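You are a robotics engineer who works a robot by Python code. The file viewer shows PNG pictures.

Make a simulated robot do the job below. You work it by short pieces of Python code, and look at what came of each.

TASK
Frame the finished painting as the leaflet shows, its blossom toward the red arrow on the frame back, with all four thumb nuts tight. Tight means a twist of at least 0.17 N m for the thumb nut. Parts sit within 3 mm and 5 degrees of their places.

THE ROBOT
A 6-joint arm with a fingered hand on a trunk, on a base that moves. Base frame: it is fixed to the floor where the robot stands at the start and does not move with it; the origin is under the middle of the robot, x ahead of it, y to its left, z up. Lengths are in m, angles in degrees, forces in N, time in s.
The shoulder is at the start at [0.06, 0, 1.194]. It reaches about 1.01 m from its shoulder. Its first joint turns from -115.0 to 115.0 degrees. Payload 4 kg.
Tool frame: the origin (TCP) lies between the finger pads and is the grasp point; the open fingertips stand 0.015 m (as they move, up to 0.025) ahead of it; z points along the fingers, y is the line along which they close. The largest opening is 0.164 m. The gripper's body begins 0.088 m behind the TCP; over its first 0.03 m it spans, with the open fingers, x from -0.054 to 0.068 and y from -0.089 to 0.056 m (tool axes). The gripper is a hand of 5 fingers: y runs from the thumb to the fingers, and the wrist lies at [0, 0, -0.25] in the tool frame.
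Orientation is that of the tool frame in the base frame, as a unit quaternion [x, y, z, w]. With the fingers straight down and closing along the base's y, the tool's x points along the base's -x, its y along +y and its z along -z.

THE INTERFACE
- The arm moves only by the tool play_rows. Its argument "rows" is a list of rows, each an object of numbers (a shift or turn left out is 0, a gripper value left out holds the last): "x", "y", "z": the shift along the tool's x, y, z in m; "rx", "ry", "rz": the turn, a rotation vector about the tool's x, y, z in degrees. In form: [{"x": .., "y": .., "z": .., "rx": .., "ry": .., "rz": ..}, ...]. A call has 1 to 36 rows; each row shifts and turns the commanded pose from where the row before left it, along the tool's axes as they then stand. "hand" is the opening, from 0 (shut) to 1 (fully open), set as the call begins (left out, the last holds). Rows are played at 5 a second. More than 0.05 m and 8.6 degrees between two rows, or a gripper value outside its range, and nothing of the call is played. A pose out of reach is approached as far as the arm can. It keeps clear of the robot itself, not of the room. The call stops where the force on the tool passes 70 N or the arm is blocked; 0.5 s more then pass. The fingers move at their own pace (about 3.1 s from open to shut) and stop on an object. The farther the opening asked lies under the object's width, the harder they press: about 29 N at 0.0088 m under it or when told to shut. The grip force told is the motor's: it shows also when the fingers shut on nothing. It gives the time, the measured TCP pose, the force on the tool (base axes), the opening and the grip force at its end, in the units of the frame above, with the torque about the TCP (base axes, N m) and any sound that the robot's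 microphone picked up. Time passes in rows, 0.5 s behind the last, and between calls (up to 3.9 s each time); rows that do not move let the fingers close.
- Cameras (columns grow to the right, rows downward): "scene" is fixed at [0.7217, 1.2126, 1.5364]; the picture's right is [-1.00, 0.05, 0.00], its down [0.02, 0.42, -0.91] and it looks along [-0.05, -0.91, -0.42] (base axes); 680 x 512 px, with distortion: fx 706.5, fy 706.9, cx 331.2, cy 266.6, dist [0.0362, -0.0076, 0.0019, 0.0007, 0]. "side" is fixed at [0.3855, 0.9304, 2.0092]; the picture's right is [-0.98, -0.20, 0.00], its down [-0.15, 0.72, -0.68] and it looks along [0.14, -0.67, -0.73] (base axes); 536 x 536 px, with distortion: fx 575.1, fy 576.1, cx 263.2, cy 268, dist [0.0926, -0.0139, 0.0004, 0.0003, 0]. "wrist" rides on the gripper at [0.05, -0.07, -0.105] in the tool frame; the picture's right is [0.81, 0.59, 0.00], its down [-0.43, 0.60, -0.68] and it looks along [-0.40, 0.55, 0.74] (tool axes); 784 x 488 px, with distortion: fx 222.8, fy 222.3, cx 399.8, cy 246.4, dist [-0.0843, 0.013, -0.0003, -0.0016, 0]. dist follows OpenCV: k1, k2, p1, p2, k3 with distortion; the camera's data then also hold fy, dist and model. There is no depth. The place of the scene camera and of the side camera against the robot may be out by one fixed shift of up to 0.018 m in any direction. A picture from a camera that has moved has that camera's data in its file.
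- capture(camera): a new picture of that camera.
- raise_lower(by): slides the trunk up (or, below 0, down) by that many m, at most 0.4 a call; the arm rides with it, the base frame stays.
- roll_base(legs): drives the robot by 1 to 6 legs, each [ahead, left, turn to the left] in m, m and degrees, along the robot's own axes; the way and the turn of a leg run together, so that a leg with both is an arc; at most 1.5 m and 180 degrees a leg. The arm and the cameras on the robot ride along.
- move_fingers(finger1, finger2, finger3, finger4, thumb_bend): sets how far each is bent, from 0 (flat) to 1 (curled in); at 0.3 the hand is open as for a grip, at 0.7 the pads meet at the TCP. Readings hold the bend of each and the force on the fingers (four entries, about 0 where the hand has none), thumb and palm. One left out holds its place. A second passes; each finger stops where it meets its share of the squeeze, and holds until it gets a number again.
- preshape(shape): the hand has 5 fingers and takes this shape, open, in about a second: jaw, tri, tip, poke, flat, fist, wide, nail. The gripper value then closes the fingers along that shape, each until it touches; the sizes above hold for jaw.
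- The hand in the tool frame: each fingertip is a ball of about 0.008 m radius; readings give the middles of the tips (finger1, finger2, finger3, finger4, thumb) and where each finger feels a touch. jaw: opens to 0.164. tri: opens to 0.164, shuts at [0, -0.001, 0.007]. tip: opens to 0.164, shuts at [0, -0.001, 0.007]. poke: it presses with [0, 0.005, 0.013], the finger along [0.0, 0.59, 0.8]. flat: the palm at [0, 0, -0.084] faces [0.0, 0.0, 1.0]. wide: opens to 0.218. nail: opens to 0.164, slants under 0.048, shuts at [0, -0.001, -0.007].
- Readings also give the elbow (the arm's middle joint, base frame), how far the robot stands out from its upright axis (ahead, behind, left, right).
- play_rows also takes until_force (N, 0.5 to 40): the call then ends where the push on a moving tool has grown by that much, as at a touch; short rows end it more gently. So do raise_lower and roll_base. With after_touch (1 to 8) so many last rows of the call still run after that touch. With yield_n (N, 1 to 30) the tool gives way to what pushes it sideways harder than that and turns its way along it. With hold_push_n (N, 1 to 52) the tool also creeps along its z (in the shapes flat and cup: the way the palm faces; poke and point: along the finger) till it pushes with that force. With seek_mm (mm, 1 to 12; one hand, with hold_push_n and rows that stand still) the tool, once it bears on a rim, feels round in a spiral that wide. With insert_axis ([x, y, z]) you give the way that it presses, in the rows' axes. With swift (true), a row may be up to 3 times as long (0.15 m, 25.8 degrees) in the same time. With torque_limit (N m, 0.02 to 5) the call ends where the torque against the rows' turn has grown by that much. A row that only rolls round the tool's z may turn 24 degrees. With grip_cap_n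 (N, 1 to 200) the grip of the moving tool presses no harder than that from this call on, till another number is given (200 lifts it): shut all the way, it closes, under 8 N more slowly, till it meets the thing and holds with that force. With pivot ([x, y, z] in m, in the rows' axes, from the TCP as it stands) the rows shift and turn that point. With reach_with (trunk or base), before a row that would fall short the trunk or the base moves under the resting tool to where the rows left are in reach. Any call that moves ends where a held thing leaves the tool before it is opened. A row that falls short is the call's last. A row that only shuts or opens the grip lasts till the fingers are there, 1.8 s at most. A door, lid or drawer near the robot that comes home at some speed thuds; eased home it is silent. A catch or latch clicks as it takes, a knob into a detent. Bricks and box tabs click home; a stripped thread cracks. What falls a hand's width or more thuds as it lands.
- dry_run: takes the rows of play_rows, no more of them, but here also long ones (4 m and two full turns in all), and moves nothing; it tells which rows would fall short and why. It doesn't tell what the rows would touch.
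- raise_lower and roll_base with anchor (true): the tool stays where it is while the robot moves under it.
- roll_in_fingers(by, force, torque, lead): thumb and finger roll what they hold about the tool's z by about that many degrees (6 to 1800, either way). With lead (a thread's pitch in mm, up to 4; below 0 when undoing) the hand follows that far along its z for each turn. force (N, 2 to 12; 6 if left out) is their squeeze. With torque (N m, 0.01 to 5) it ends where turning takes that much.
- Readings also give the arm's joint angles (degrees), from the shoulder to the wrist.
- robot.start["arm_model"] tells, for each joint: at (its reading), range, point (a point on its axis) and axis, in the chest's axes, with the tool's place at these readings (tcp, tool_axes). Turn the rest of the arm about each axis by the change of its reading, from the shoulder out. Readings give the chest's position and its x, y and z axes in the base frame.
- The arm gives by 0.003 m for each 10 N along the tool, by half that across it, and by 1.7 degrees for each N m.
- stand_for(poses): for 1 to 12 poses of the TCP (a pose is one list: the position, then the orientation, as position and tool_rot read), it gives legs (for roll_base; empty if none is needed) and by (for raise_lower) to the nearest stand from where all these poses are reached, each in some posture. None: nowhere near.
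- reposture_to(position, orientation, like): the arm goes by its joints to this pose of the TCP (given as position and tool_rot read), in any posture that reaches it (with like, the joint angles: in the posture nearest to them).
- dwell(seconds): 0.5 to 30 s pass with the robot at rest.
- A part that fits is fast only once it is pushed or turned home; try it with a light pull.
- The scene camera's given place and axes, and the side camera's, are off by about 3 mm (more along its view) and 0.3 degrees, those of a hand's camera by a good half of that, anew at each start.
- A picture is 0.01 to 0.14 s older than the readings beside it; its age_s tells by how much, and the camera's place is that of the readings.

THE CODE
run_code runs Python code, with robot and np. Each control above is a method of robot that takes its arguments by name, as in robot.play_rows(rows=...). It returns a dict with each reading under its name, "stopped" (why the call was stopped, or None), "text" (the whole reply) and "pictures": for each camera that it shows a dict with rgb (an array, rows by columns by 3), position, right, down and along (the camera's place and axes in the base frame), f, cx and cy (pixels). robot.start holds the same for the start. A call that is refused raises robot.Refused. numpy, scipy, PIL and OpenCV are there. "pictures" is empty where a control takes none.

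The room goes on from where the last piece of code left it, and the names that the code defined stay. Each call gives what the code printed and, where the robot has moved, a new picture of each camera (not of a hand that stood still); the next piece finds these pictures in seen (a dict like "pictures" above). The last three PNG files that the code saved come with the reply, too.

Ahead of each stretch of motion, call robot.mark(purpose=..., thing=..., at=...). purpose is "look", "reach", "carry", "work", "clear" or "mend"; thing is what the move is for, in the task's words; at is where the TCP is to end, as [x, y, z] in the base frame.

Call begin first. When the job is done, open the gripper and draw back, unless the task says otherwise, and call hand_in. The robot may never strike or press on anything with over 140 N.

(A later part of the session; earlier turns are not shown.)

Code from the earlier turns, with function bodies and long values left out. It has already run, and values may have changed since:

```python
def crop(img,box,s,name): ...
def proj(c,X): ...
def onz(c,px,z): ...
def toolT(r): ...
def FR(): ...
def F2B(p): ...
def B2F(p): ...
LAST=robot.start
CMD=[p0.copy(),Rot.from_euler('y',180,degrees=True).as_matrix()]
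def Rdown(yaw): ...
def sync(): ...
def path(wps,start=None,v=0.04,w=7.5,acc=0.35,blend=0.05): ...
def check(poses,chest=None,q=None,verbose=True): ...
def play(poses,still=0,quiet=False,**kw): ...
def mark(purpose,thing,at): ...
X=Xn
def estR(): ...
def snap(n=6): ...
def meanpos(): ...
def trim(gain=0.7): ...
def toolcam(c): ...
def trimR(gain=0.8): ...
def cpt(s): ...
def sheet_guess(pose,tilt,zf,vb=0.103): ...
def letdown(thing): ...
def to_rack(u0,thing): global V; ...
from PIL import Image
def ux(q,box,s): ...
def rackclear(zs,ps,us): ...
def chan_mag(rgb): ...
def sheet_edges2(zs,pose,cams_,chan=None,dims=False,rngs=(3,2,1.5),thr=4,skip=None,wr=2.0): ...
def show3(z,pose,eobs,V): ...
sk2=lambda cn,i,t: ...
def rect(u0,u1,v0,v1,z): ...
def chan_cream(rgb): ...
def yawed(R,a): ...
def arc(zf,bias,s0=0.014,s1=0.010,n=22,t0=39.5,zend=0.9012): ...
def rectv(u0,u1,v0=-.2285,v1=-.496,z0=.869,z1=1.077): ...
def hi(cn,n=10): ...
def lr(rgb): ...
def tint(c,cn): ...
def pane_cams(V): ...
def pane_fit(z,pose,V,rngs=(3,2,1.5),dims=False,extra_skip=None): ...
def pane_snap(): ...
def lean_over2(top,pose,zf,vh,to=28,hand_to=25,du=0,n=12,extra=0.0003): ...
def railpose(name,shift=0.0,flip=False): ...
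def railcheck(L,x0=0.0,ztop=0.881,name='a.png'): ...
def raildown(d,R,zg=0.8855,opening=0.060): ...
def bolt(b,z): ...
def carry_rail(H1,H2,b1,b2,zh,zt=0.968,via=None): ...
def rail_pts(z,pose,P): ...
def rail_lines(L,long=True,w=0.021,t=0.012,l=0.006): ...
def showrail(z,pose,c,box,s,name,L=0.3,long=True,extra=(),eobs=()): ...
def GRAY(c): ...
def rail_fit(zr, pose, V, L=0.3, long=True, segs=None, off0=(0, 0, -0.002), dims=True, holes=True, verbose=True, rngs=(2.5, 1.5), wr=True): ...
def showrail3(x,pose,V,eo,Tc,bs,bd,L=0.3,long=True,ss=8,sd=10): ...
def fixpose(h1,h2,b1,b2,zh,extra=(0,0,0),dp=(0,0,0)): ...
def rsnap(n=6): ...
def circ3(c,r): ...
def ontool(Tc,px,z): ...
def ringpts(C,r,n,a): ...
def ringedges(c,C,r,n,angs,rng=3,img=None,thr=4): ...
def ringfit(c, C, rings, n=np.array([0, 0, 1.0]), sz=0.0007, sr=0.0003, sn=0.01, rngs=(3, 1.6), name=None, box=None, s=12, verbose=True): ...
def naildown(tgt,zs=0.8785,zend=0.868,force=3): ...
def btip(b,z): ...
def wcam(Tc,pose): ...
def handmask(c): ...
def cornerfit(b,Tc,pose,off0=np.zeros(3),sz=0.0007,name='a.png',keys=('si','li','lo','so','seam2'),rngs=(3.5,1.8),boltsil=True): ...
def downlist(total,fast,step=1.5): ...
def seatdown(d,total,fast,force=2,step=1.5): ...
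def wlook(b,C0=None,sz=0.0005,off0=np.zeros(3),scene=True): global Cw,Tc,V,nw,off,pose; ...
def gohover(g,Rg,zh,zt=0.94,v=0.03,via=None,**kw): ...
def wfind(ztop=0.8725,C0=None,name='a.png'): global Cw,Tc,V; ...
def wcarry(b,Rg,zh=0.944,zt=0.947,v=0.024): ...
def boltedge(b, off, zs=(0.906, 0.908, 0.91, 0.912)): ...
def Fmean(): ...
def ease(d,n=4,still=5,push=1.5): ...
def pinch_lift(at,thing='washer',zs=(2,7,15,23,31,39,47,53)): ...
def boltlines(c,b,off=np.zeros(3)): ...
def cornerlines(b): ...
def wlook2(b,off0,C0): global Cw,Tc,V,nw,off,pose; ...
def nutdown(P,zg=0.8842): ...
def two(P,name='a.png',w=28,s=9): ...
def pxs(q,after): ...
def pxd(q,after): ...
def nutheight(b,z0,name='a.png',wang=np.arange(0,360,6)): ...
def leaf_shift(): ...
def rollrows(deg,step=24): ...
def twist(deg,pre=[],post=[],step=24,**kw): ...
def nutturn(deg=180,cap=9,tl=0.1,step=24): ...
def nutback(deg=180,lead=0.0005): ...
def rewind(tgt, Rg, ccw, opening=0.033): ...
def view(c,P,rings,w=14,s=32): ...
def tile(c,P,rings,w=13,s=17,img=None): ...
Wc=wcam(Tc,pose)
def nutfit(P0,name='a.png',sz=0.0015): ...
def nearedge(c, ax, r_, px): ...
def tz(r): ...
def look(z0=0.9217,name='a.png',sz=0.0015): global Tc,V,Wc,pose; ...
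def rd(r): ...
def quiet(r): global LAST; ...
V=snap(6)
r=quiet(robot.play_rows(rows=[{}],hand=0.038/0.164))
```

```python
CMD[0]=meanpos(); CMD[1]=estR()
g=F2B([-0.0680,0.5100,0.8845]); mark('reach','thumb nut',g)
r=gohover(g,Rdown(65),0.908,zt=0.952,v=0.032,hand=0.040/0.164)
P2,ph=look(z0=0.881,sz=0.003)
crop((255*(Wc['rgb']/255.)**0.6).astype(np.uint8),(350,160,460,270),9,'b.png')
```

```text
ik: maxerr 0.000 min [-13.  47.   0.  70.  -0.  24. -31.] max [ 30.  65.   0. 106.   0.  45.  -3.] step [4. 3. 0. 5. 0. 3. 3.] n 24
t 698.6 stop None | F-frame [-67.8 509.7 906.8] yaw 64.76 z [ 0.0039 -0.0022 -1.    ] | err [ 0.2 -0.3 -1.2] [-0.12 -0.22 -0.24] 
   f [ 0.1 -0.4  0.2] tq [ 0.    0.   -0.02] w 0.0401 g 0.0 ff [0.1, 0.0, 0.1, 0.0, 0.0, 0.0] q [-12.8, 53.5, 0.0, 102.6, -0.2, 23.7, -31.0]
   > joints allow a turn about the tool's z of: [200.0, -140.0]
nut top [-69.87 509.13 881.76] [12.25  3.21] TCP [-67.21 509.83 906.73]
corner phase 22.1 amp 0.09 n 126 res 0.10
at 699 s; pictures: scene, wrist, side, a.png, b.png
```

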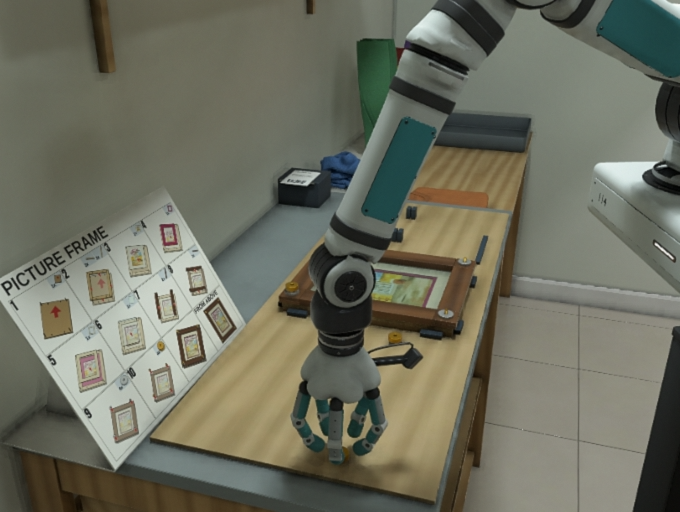

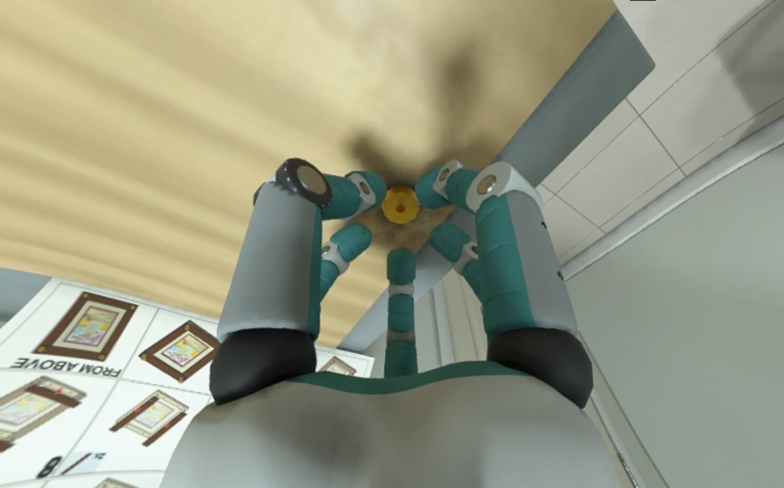

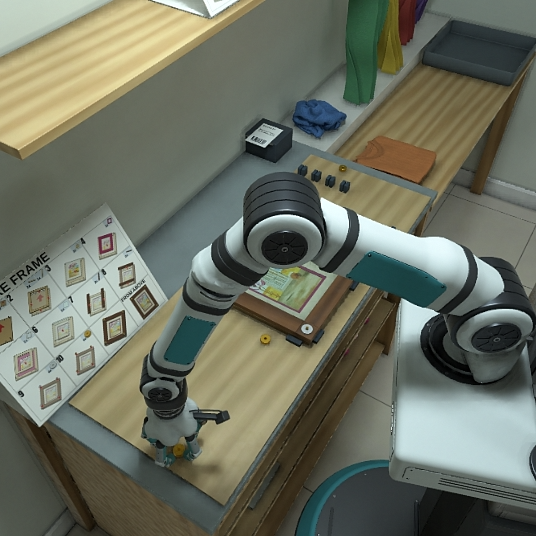

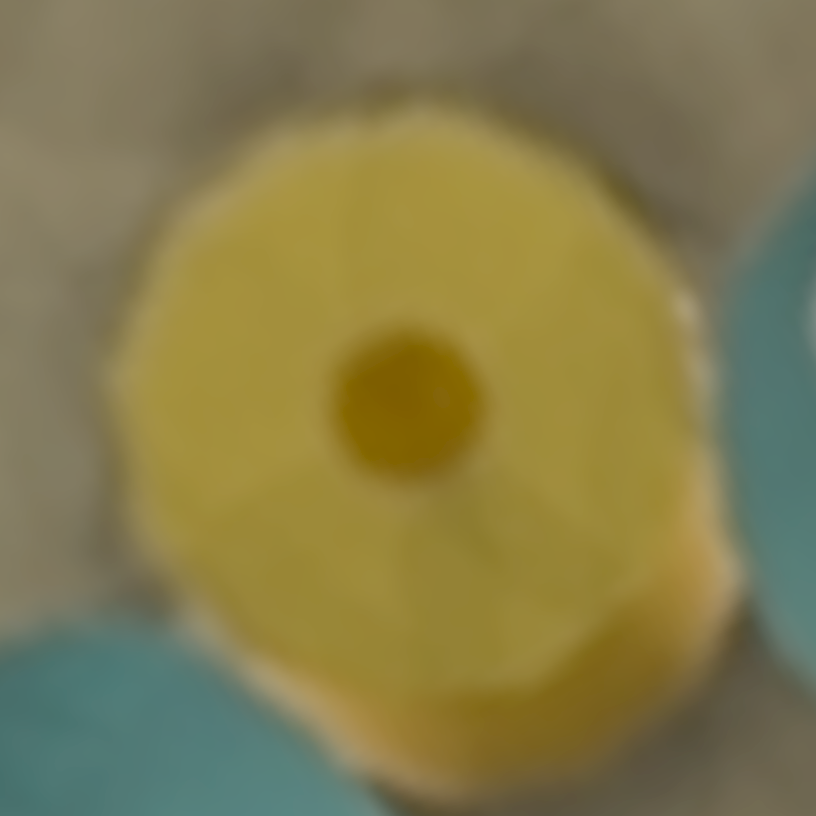

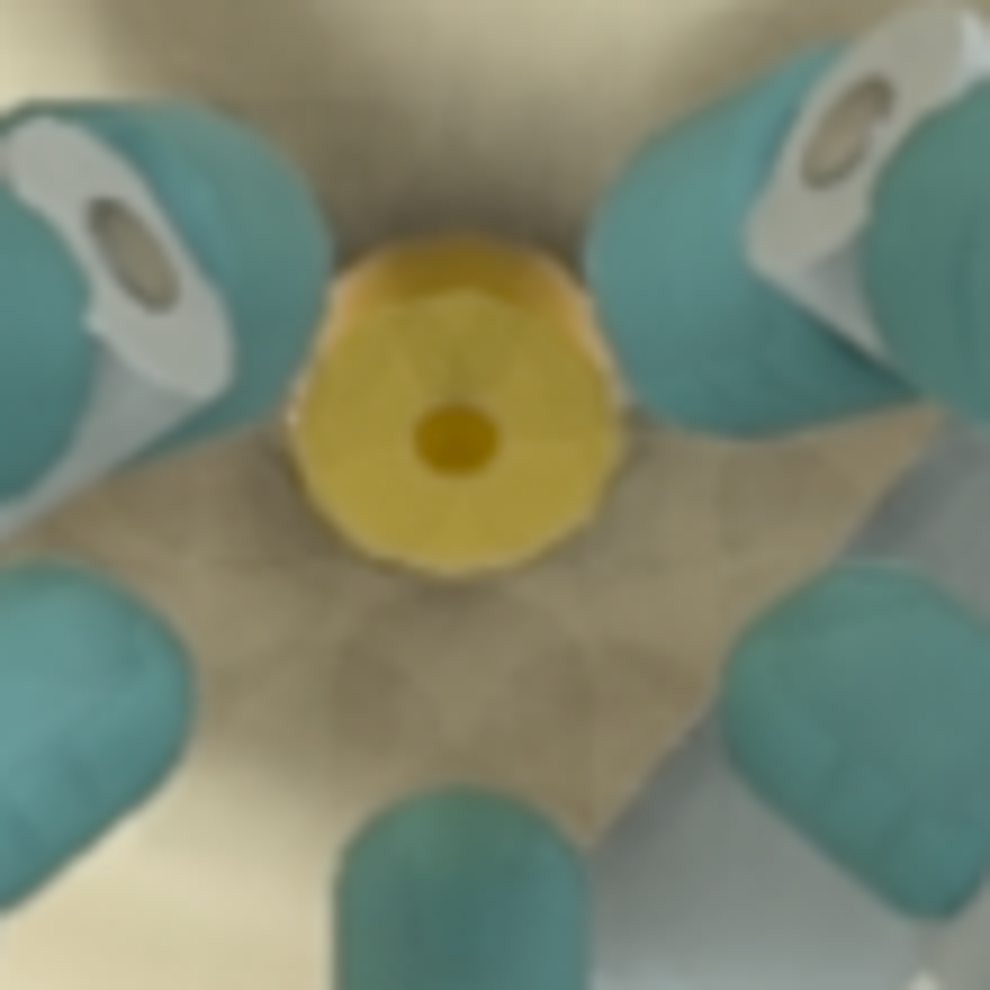

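```python
Pg=onz(Wc,proj(Wc,P2),0.8813)
r=nutdown(Pg,zg=0.8838)
r=quiet(robot.play_rows(rows=[{},{}],hand=0.0222/0.164)); print(r.get('touch'))
V=snap(6); Tc=toolcam(V['wrist']); pose=(meanpos(),estR())
Cn,nn,rn=ringfit(Tc,ontool(Tc,(400,233),0.002),[(0.0032,0,np.arange(0,360,15))],n=np.array([0,0,1.]),sr=0.0001,sz=0.0005,name='b.png',sn=0.003); print(proj(Tc,Cn))
```

```text
t 701.0 stop stopped in row 8: the force on the tool changed by as much as was asked; the commanded pose now lies on the row's line, as far along as the tool got | F-frame [-69.2 510.3 884.3] yaw 64.76 z [ 0.0039 -0.0022 -1.    ] | err [0.7 1.  0.1] [-0.06 -0.08 -0.03] 
   f [ 1.  -0.3  1.1] tq [-0.004  0.009  0.02 ] w 0.0401 g 0.1 ff [0.1, 0.1, 0.1, 0.2, 0.0, 0.0] q [-12.9, 56.5, 0.0, 101.3, -0.2, 22.0, -30.9]
   > joints allow a turn about the tool's z of: [200.0, -140.0]
   > stopped in row 8: the force on the tool changed by as much as was asked; the commanded pose now lies on the row's line, as far along as the tool got
TCP [-68.9 510.  884.4]
702.4 w 0.0267 g 14.6 ff [11.5, 12.3, 12.1, 12.4, 11.0] r [16.2 18.  16.6 17.  17.1] z 4.5 F [ 0.3  0.4 -0.1] mean [ 0.3 -0.1  0.1] tz -0.03 TCP [-69.2 510.3 884.2] yaw 64.8
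[[0.0115, -0.0042, 0.0047], [0.0066, 0.0097, 0.0055], [-0.007, 0.0083, 0.0054], [-0.0118, -0.003, 0.0047], [0.0015, -0.011, 0.0061]]
centre [ 1.06 -0.45  2.  ] tilt [ 0. -0.] radii [3.2] med res px 0.07 n [24]
[400.0591 231.7928]
at 702 s; pictures: scene, wrist, side, b.png
```

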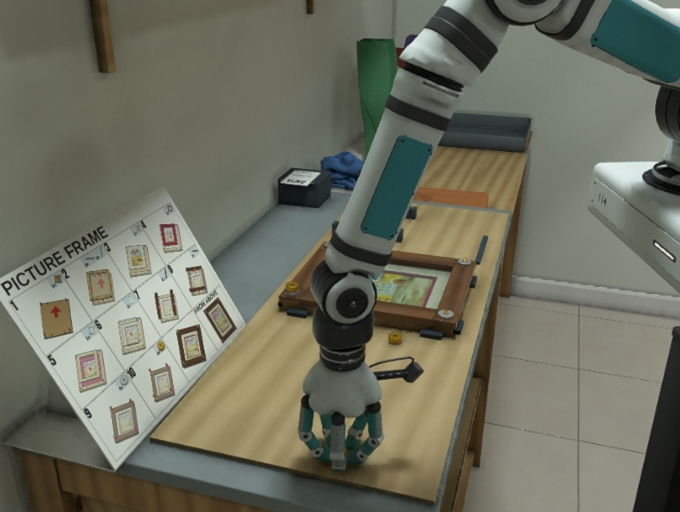

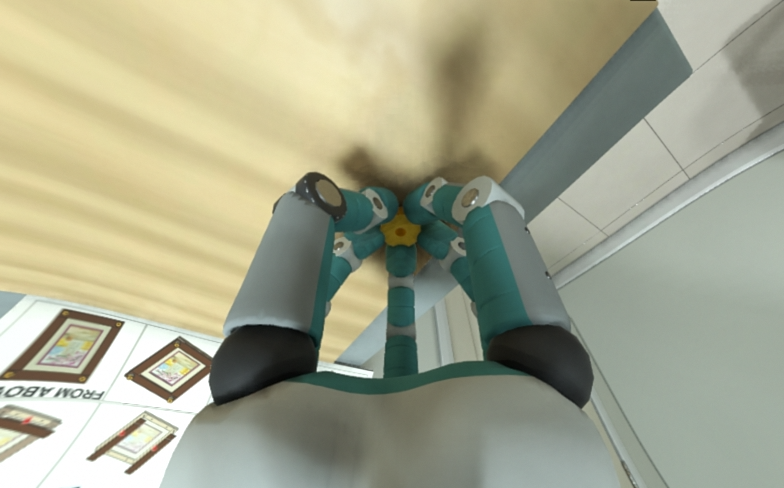

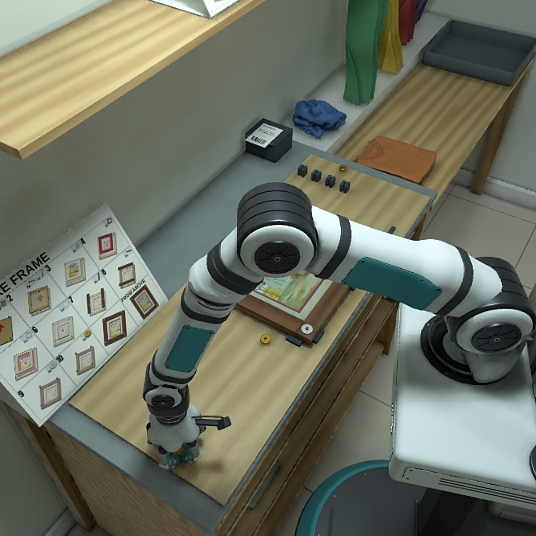

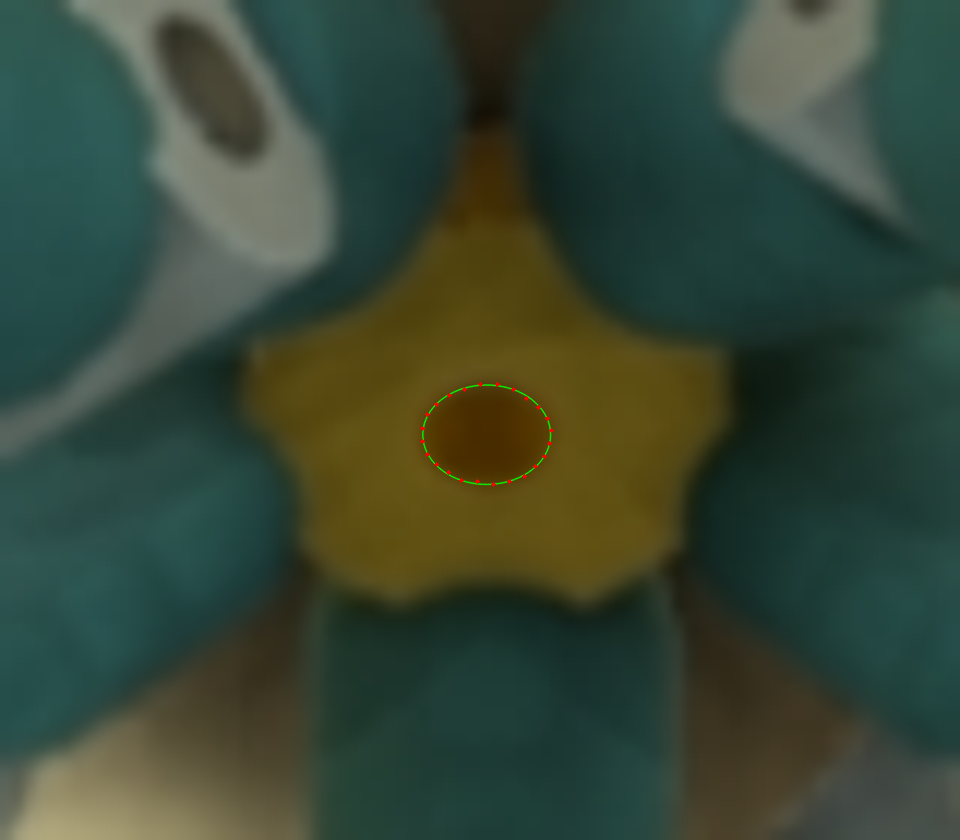

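```python
mark('carry','thumb nut',btip('d',0.928))
CMD[0]=meanpos(); CMD[1]=estR()
def nutcarry(b,yaw,zh=0.973,dxy=(0,0),zup=0.962):
    up=CMD[0].copy(); up[2]=zup; top=btip(b,zh)+FR()@[dxy[0],dxy[1],0]
    up[:2]+=0.04*(top-up)[:2]
    ps=path([(up,CMD[1]),(top,Rdown(yaw))],v=0.026,w=6.5,acc=0.2,blend=0.035); Q,E=check(ps); assert E.max()<0.05
    r=play(ps,still=1); trim(); trimR(); return r
r=nutcarry('d',130,dxy=(0.001,-0.001)); rd(r)
V=rsnap(10); Tc=toolcam(V['wrist']); pose=(meanpos(),estR()); Wc=wcam(Tc,pose)
Cn,nn,rn=ringfit(Tc,ontool(Tc,(400,232),0.003),[(0.0032,0,np.arange(0,360,15))],n=np.array([0,0,1.]),sr=0.0001,sz=0.0003,sn=0.003); print(proj(Tc,Cn))
off=cornerfit('d',Tc,pose,off0=FR()@[0.001,-0.001,0],sz=0.00003)
crop((255*(Wc['rgb']/255.)**0.7).astype(np.uint8),(378,165,423,210),22,'b.png')
```

```text
ik: maxerr 0.000 min [ -13.   33.    0.  102.   -0.   13. -149.] max [ 39.  56.   0. 134.   0.  25. -31.] step [4. 4. 0. 3. 0. 2. 8.] n 22
t 707.7 stop None | F-frame [-147.9  120.5  972.5] yaw 129.99 z [-0.0017 -0.001  -1.    ] | err [ 0.8  1.1 -0.5] [-0.06  0.1  -0.01] 
   f [-0.   0.1 -0.7] tq [0.03  0.033 0.   ] w 0.0259 g 12.0 ff [8.1, 10.0, 9.1, 9.9, 8.0, 0.1] q [38.5, 33.3, 0.0, 133.0, -0.3, 13.8, -147.4]
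   > touch: [[0.0113, -0.0042, 0.0038], [0.0064, 0.0097, 0.005], [-0.0069, 0.0095, 0.0054], [-0.0116, -0.0029, 0.0046], [0.001, -0.0116, 0.005]]
   > joints allow a turn about the tool's z of: [320.0, -20.0]
707.7 w 0.0259 g 12.0 ff [8.1, 10.0, 9.1, 9.9, 8.0] r [16.7 17.5 16.6 17.5 17.1] z 5.0 F [-0.   0.1 -0.7] mean None tz 0.00 TCP [-147.9  120.5  972.5] yaw 130.0
centre [0.71 0.01 2.99] tilt [-0. -0.] radii [3.25] med res px 0.07 n [24]
[400.0314 231.5172]
frame offset F [-1.5  -2.76 -0.  ] {'si': (8, np.float64(0.07)), 'li': (22, np.float64(0.19)), 'so': (17, np.float64(0.02)), 'seam2': (10, np.float64(-0.41))}
at 708 s; pictures: scene, wrist, side, a.png, b.png
```

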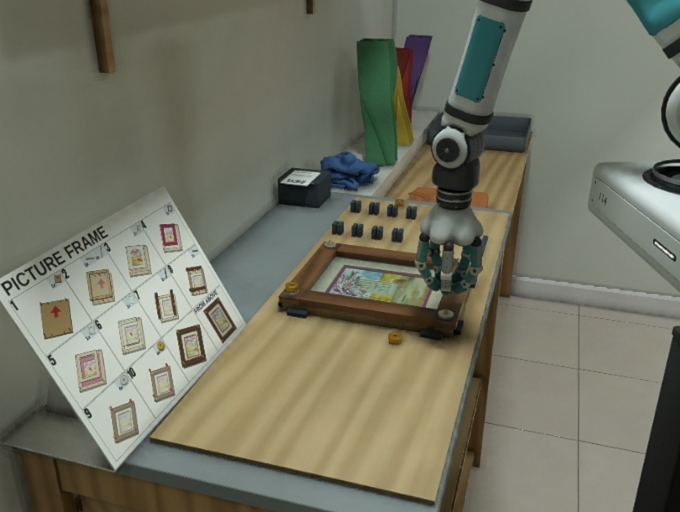

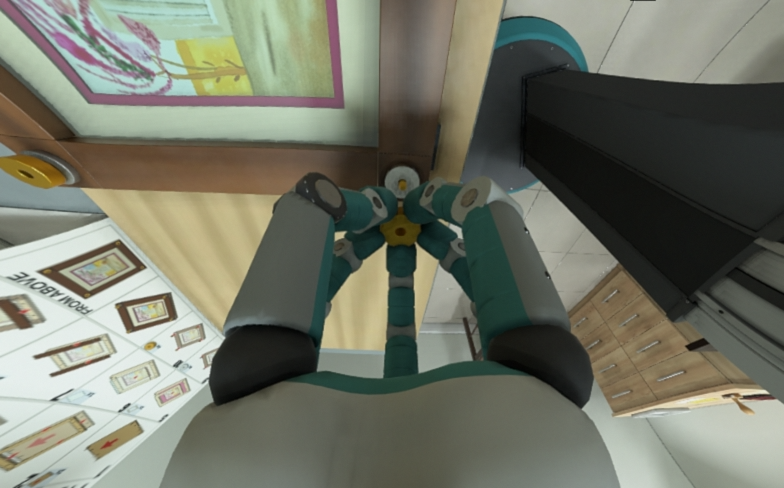

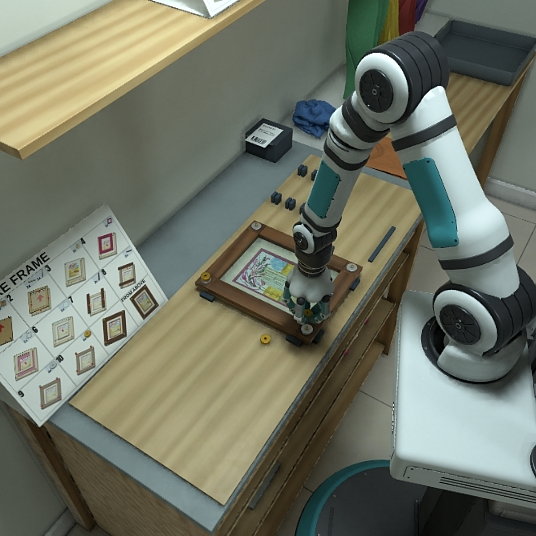

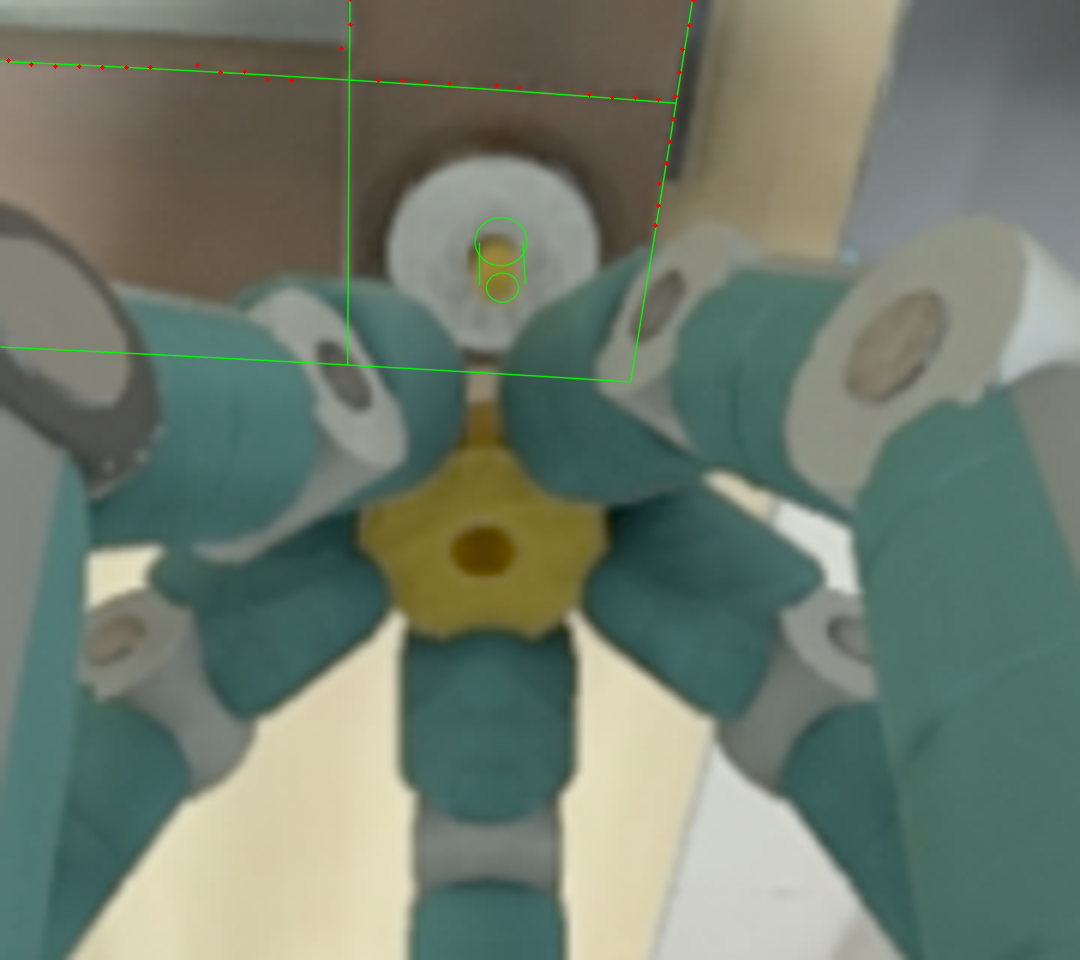

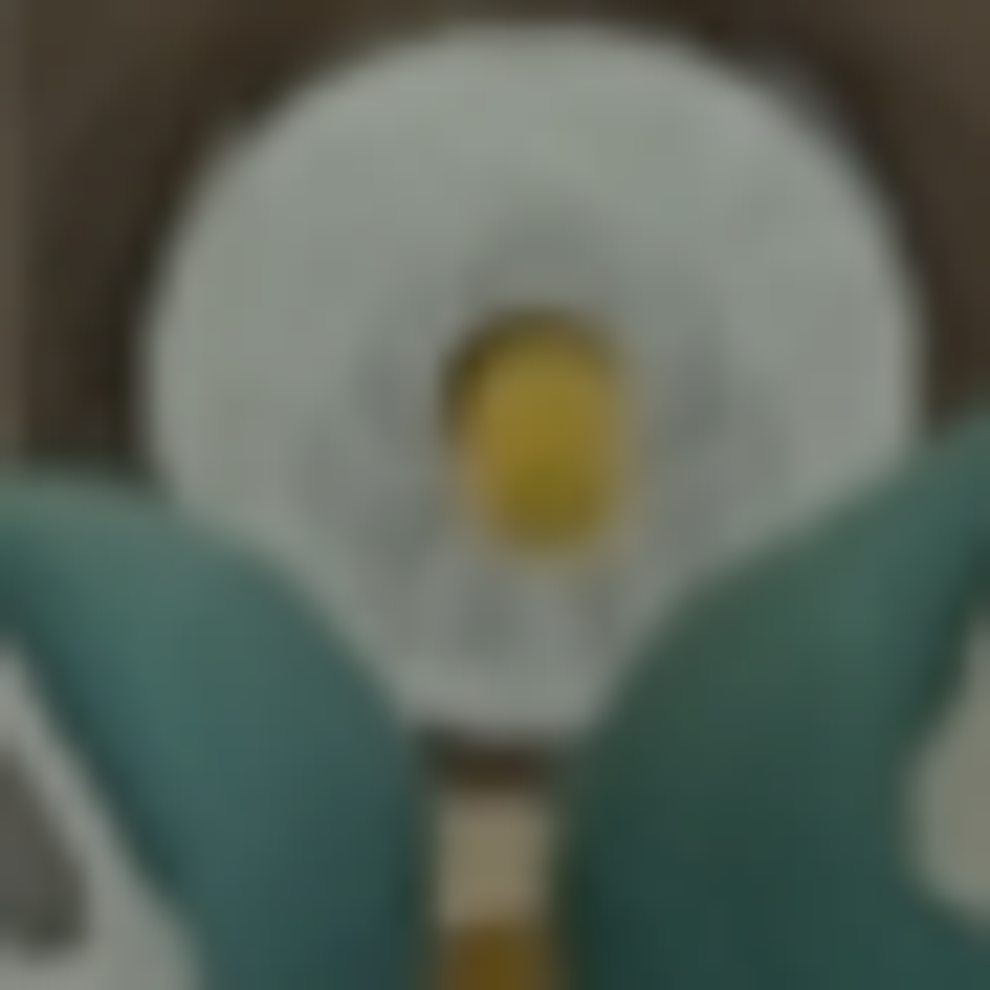

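```python
px=ux((545,505),(378,165,423,210),22); Pt=onz(Wc,px,0.9168); print('tip',px,np.round(B2F(Pt)*1000,2))
Cw,nw,rw=ringfit(Wc,np.r_[Pt[:2],0.908],[(0.01415,0,np.arange(0,360,6))],sz=0.00003,sr=0.0005,rngs=(3,2,1.5),verbose=False); print('washer',np.round(B2F(Cw)*1000,2),rw)
nb=pose[0]+pose[1]@(Cn+np.array([0,0,0.012])); print('nut bottom',np.round(B2F(nb)*1000,2),'TCP',np.round(B2F(pose[0])*1000,2))
crop((255*(Wc['rgb']/255.)**0.6).astype(np.uint8),(0,135,100,205),13,'a.png')
c=hi('scene',20)
Image.fromarray(view(c,btip('c',0.913),[(0.9035,0.01415),(0.908,0.01415),(0.912,0.0123),(0.921,0.0123)])).save('b.png')
```

```text
tip [402.2955 187.4773] [-150.44  117.61  916.8 ]
washer [-150.09  117.68  908.  ] [0.0141]
nut bottom [-148.64  119.27  957.83] TCP [-148.05  119.73  972.82]
at 708 s; pictures: a.png, b.png
```

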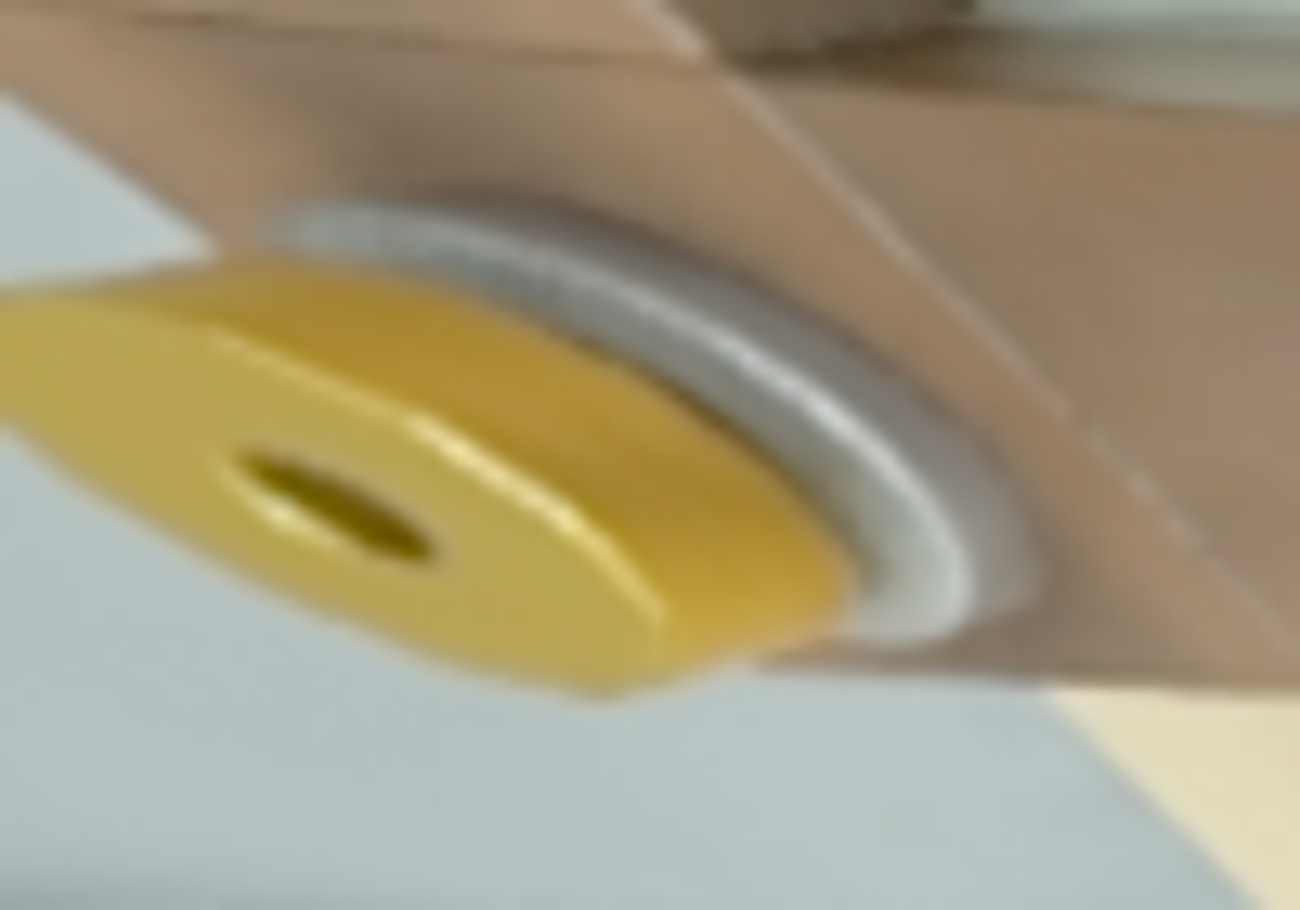

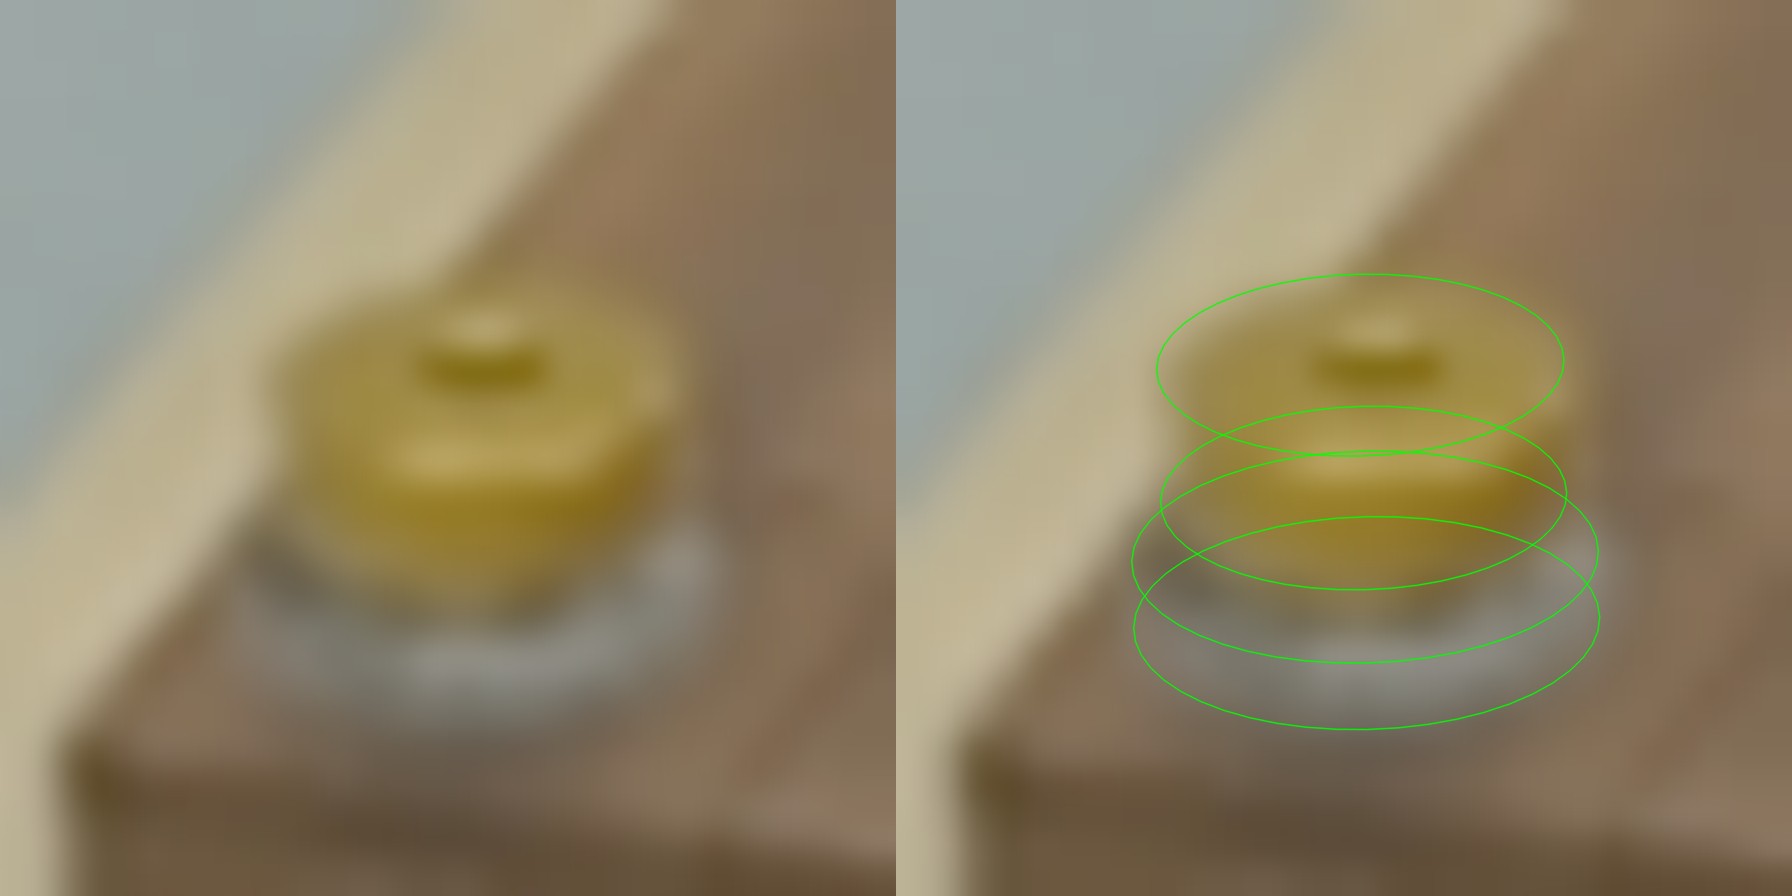

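```python
r=seatdown((-1.8,-1.7),46,35,force=2.5,step=1.5); rd(r)
V=snap(8); Tc=toolcam(V['wrist']); pose=(meanpos(),estR()); Wc=wcam(Tc,pose)
off2=cornerfit('d',Tc,pose,off0=off,sz=0.00003)
Cn,nn,rn=ringfit(Tc,ontool(Tc,(400,232),0.003),[(0.0032,0,np.arange(0,360,15))],n=np.array([0,0,1.]),sr=0.0001,sz=0.0003,sn=0.003); print(proj(Tc,Cn))
nb=pose[0]+pose[1]@(Cn+np.array([0,0,0.012])); print('nut bottom',np.round(B2F(nb)*1000,2),'bolt',np.round(B2F(Pt+off2-off)*1000,2))
```

```text
t 711.6 stop stopped in row 17: the force on the tool changed by as much as was asked; the commanded pose now lies on the row's line, as far along as the tool got | F-frame [-149.8  117.2  927.9] yaw 129.99 z [-0.0017 -0.001  -1.    ] | err [ 0.3 -0.7  2. ] [-0.02 -0.01  0.03] 
   f [-0.3  1.2 -0.1] tq [-0.041 -0.005 -0.01 ] w 0.0242 g 9.1 ff [5.7, 7.2, 5.8, 6.2, 5.6, 0.0] q [38.7, 41.3, 0.0, 130.5, -0.6, 8.3, -147.3]
   > touch: [[0.0101, -0.0038, 0.0044], [0.0076, 0.0101, 0.0053], [-0.0067, 0.0095, 0.0049], [-0.0121, -0.002, 0.0058], [0.0006, -0.0123, 0.0049]]
   > joints allow a turn about the tool's z of: [320.0, -20.0]
   > stopped in row 17: the force on the tool changed by as much as was asked; the commanded pose now lies on the row's line, as far along as the tool got
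TCP [-149.9  117.8  927.9]
711.6 w 0.0242 g 9.1 ff [5.7, 7.2, 5.8, 6.2, 5.6] r [15.2 16.2 15.9 16.9 15.9] z 4.9 F [-0.3  1.2 -0.1] mean None tz -0.01 TCP [-149.8  117.2  927.9] yaw 130.0
frame offset F [-1.76 -3.94  0.  ] {'si': (7, np.float64(-0.28)), 'li': (17, np.float64(0.11)), 'so': (9, np.float64(-1.42)), 'seam2': (7, np.float64(-0.19))}
centre [ 1.02 -0.01  2.99] tilt [-0. -0.] radii [3.23] med res px 0.06 n [24]
[400.4182 231.257 ]
nut bottom [-150.7   117.07  912.95] bolt [-150.7   116.43  916.8 ]
at 712 s; pictures: scene, wrist, side, a.png
```

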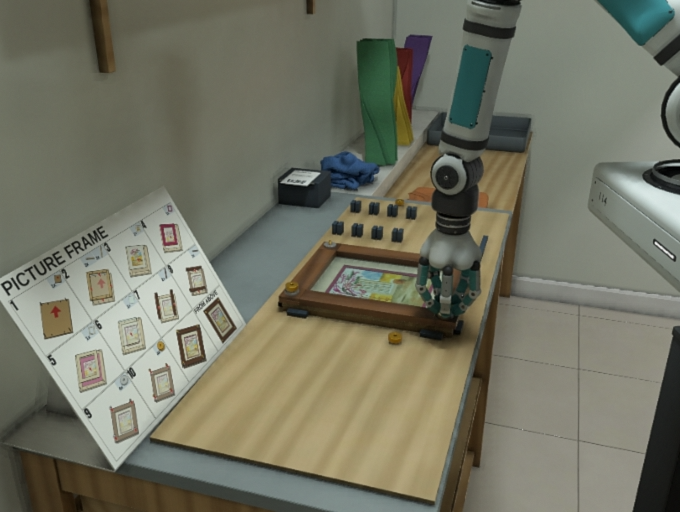

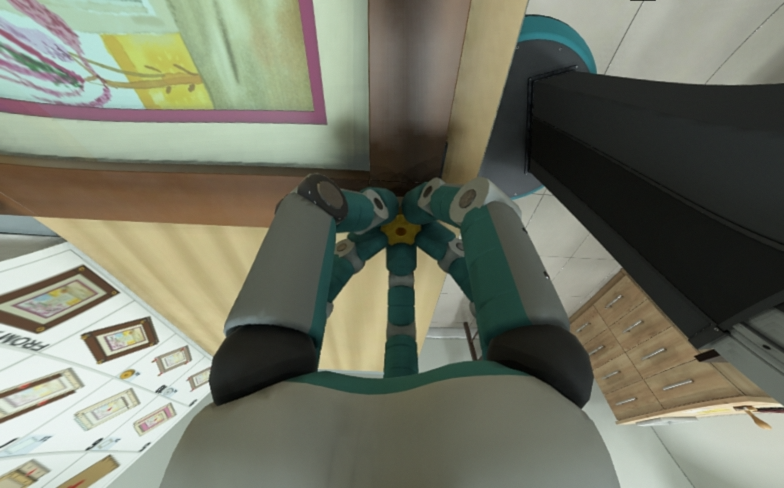

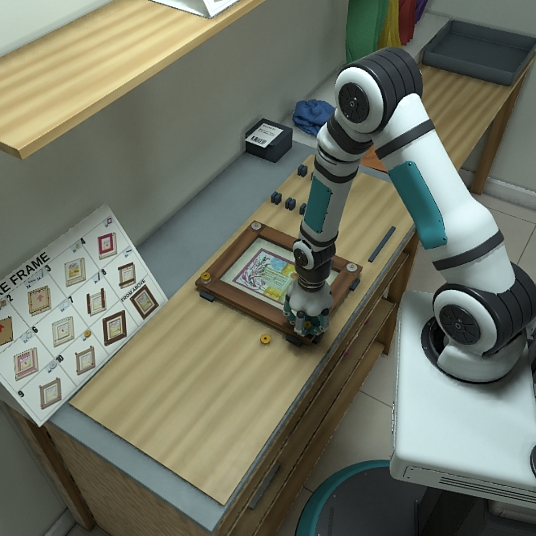

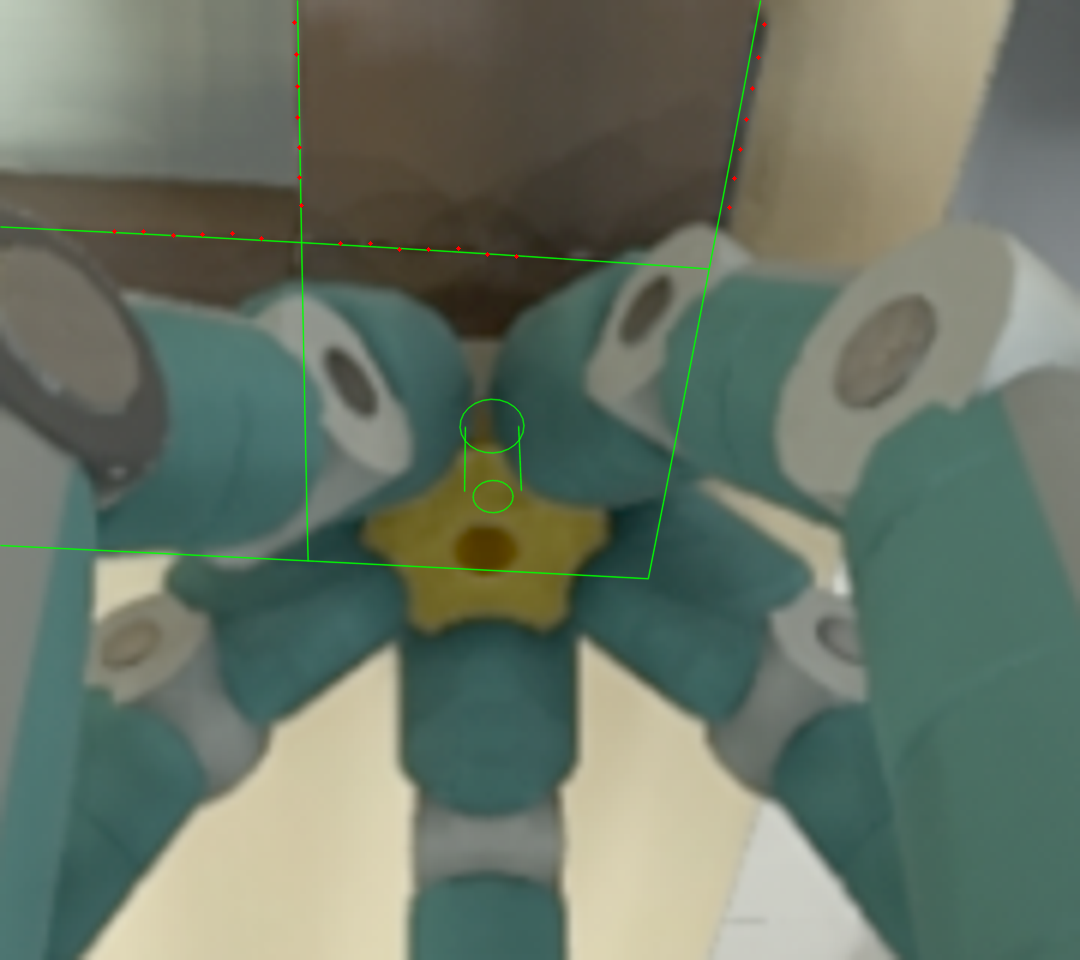

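```python
mark('work','thumb nut',btip('d',0.923))
r=quiet(robot.play_rows(rows=rollrows(300,20),torque_limit=0.12,hold_push_n=2)); print(r.get('touch'), r['joint angles'])
r=quiet(robot.play_rows(rows=[{}],hand=0.036/0.164)); sync()
P,ph=look(z0=0.925)
```

```text
716.1 w 0.0249 g 8.3 ff [5.7, 6.9, 5.4, 5.6, 5.2] r [15.2 15.9 15.9 15.3 17.4] z 4.8 F [-3.   2.3  2.8] mean None tz 0.02 TCP [-149.7  118.6  927.5] yaw -170.1
[[0.0111, -0.0041, 0.0038], [0.0076, 0.0099, 0.005], [-0.007, 0.0092, 0.0048], [-0.0121, -0.0028, 0.0057], [0.0006, -0.0132, 0.0044]] [38.9, 41.6, 0.0, 130.2, 0.5, 8.7, 151.4]
718.0 w 0.0365 g 0.1 ff [0.0, 0.1, 0.0, 0.0, 0.0] r [25.  24.  25.4 25.2 24.8] z 6.0 F [-0.   0.1  0.2] mean [-0.2  0.4  0.4] tz -0.01 TCP [-149.5  118.3  927.3] yaw -170.1
nut top [-149.14  117.14  925.28] [12.25  3.23] TCP [-150.11  117.99  926.93]
corner phase 3.8 amp 0.11 n 123 res 0.10
at 718 s; pictures: scene, wrist, side, a.png
```

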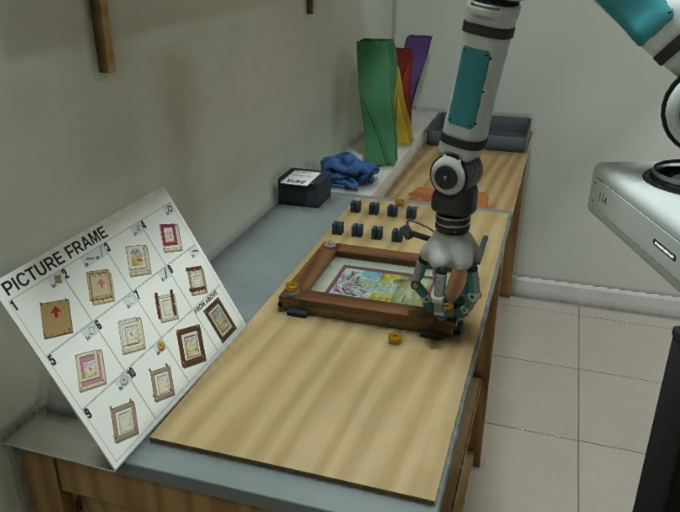

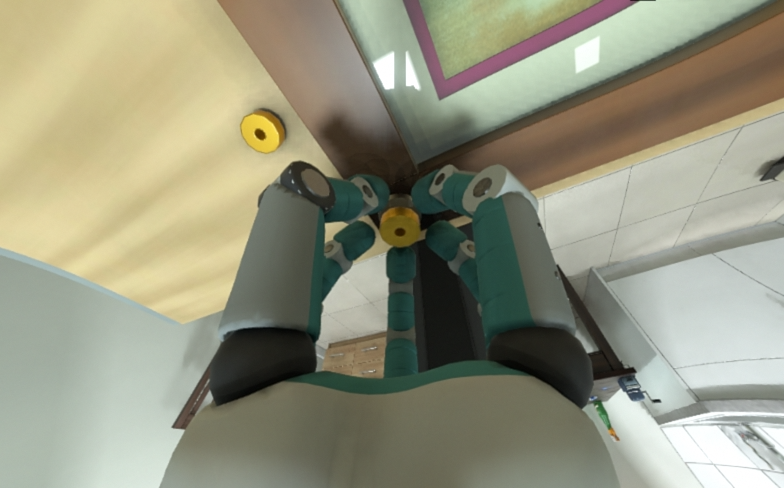

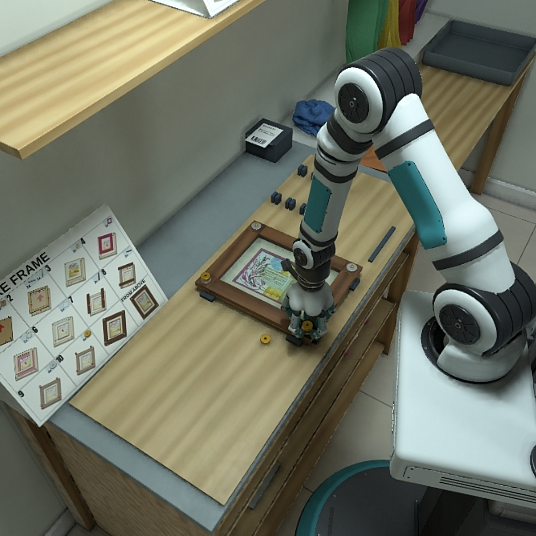

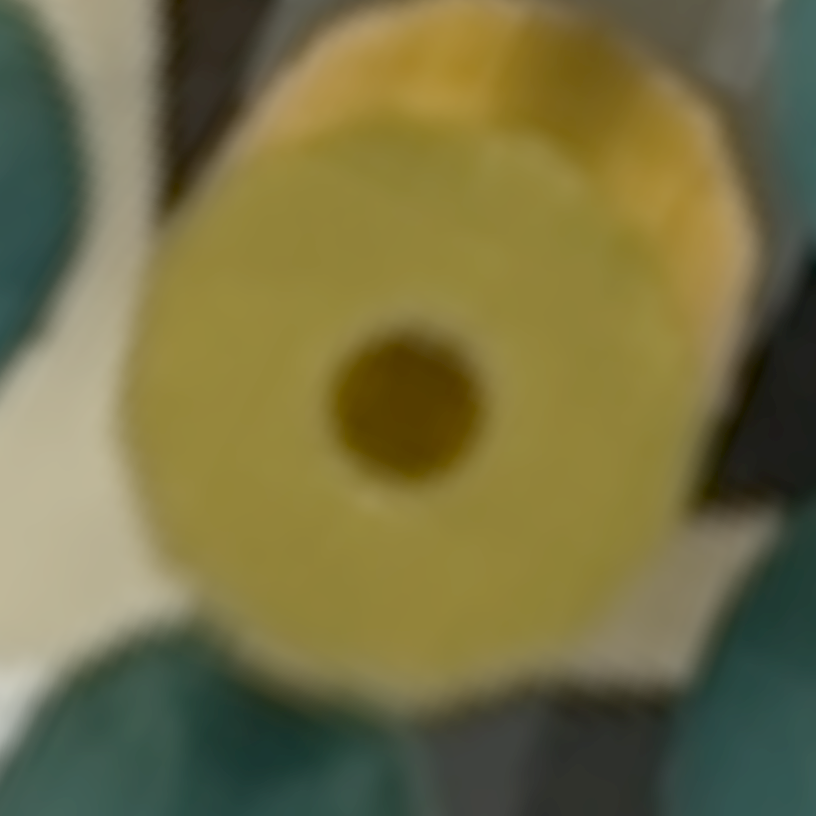

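```python
def back(deg,dz=0.0008,dxy=(0,0),opening=0.035,wait=True):
    R=toolT(LAST)[1]; d=R.T@(FR()@np.array([dxy[0],dxy[1],0])); 
    rows=([{}] if wait else [])+[{'x':float(d[0]),'y':float(d[1]),'z':dz,'rz':-7}]+rollrows(-(deg-7))
    r=quiet(robot.play_rows(rows=rows,hand=opening/0.164)); sync(); return r
def stroke(deg=300,w=0.0245,tl=0.12,step=24):
    r=quiet(robot.play_rows(rows=[{}]+rollrows(deg,step),hand=w/0.164,torque_limit=tl)); sync(); return r
r=back(300,dz=0.0018,wait=False,opening=0.036); P,ph=look(z0=0.925)
for i in range(3):
    r=stroke()
    if r['stopped']: break
    r=back(300); P,ph=look(z0=P[2]-0.0008)
```

```text
721.4 w 0.0361 g 0.1 ff [0.1, 0.0, 0.0, 0.1, 0.1] r [26.  25.3 26.2 25.2 25.7] z 6.5 F [-1.   0.8 -0.3] mean None tz 0.00 TCP [-148.8  118.   924. ] yaw 130.2
nut top [-150.64  116.65  925.24] [12.25  3.23] TCP [-148.96  118.09  924.09]
corner phase 3.8 amp 0.15 n 113 res 0.23
725.3 w 0.0271 g 7.5 ff [2.3, 2.9, 3.2, 3.5, 2.1] r [17.7 17.4 18.7 18.9 17.9] z 4.5 F [-1.8  1.4  1. ] mean None tz 0.01 TCP [-150.6  117.9  923.4] yaw -170.1
729.9 w 0.0356 g 0.1 ff [0.0, 0.0, 0.0, 0.1, 0.1] r [25.2 24.8 24.8 25.9 24.3] z 6.0 F [0.1 0.3 0.2] mean None tz 0.01 TCP [-150.5  118.2  923.6] yaw 130.2
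nut top [-151.12  116.71  924.03] [12.23  3.2 ] TCP [-150.09  117.94  923.85]
corner phase 11.3 amp 0.13 n 104 res 0.20
734.6 w 0.0257 g 6.8 ff [3.7, 5.2, 5.1, 5.4, 3.0] r [17.1 18.  17.9 18.  17.5] z 5.3 F [-0.7  0.6 -0.6] mean None tz 0.06 TCP [-150.3  118.1  923. ] yaw -169.8
739.9 w 0.0352 g 0.1 ff [0.0, 0.1, 0.1, 0.1, 0.0] r [24.1 25.4 25.1 24.  24.4] z 6.1 F [-1.2 -0.9  0.1] mean None tz 0.00 TCP [-149.7  117.5  922.4] yaw 130.0
nut top [-151.05  116.98  922.94] [12.23  3.24] TCP [-149.53  117.2   922.77]
corner phase 12.7 amp 0.10 n 106 res 0.19
744.0 w 0.0274 g 7.8 ff [4.8, 3.6, 5.1, 5.5, 4.1] r [17.1 17.4 18.4 17.8 17.9] z 5.1 F [2.2 2.4 0.2] mean None tz 0.01 TCP [-150.9  117.8  920.9] yaw -170.1
748.4 w 0.0346 g 0.1 ff [0.0, 0.0, 0.0, 0.0, 0.1] r [25.3 25.4 25.1 24.1 24.8] z 6.5 F [-0.  -0.4  0.3] mean None tz -0.02 TCP [-150.3  118.   921.9] yaw 130.0
nut top [-151.   116.8  922.4] [12.25  3.22] TCP [-149.88  117.84  921.24]
corner phase 14.2 amp 0.15 n 109 res 0.19
at 748 s; pictures: scene, wrist, side, a.png
```

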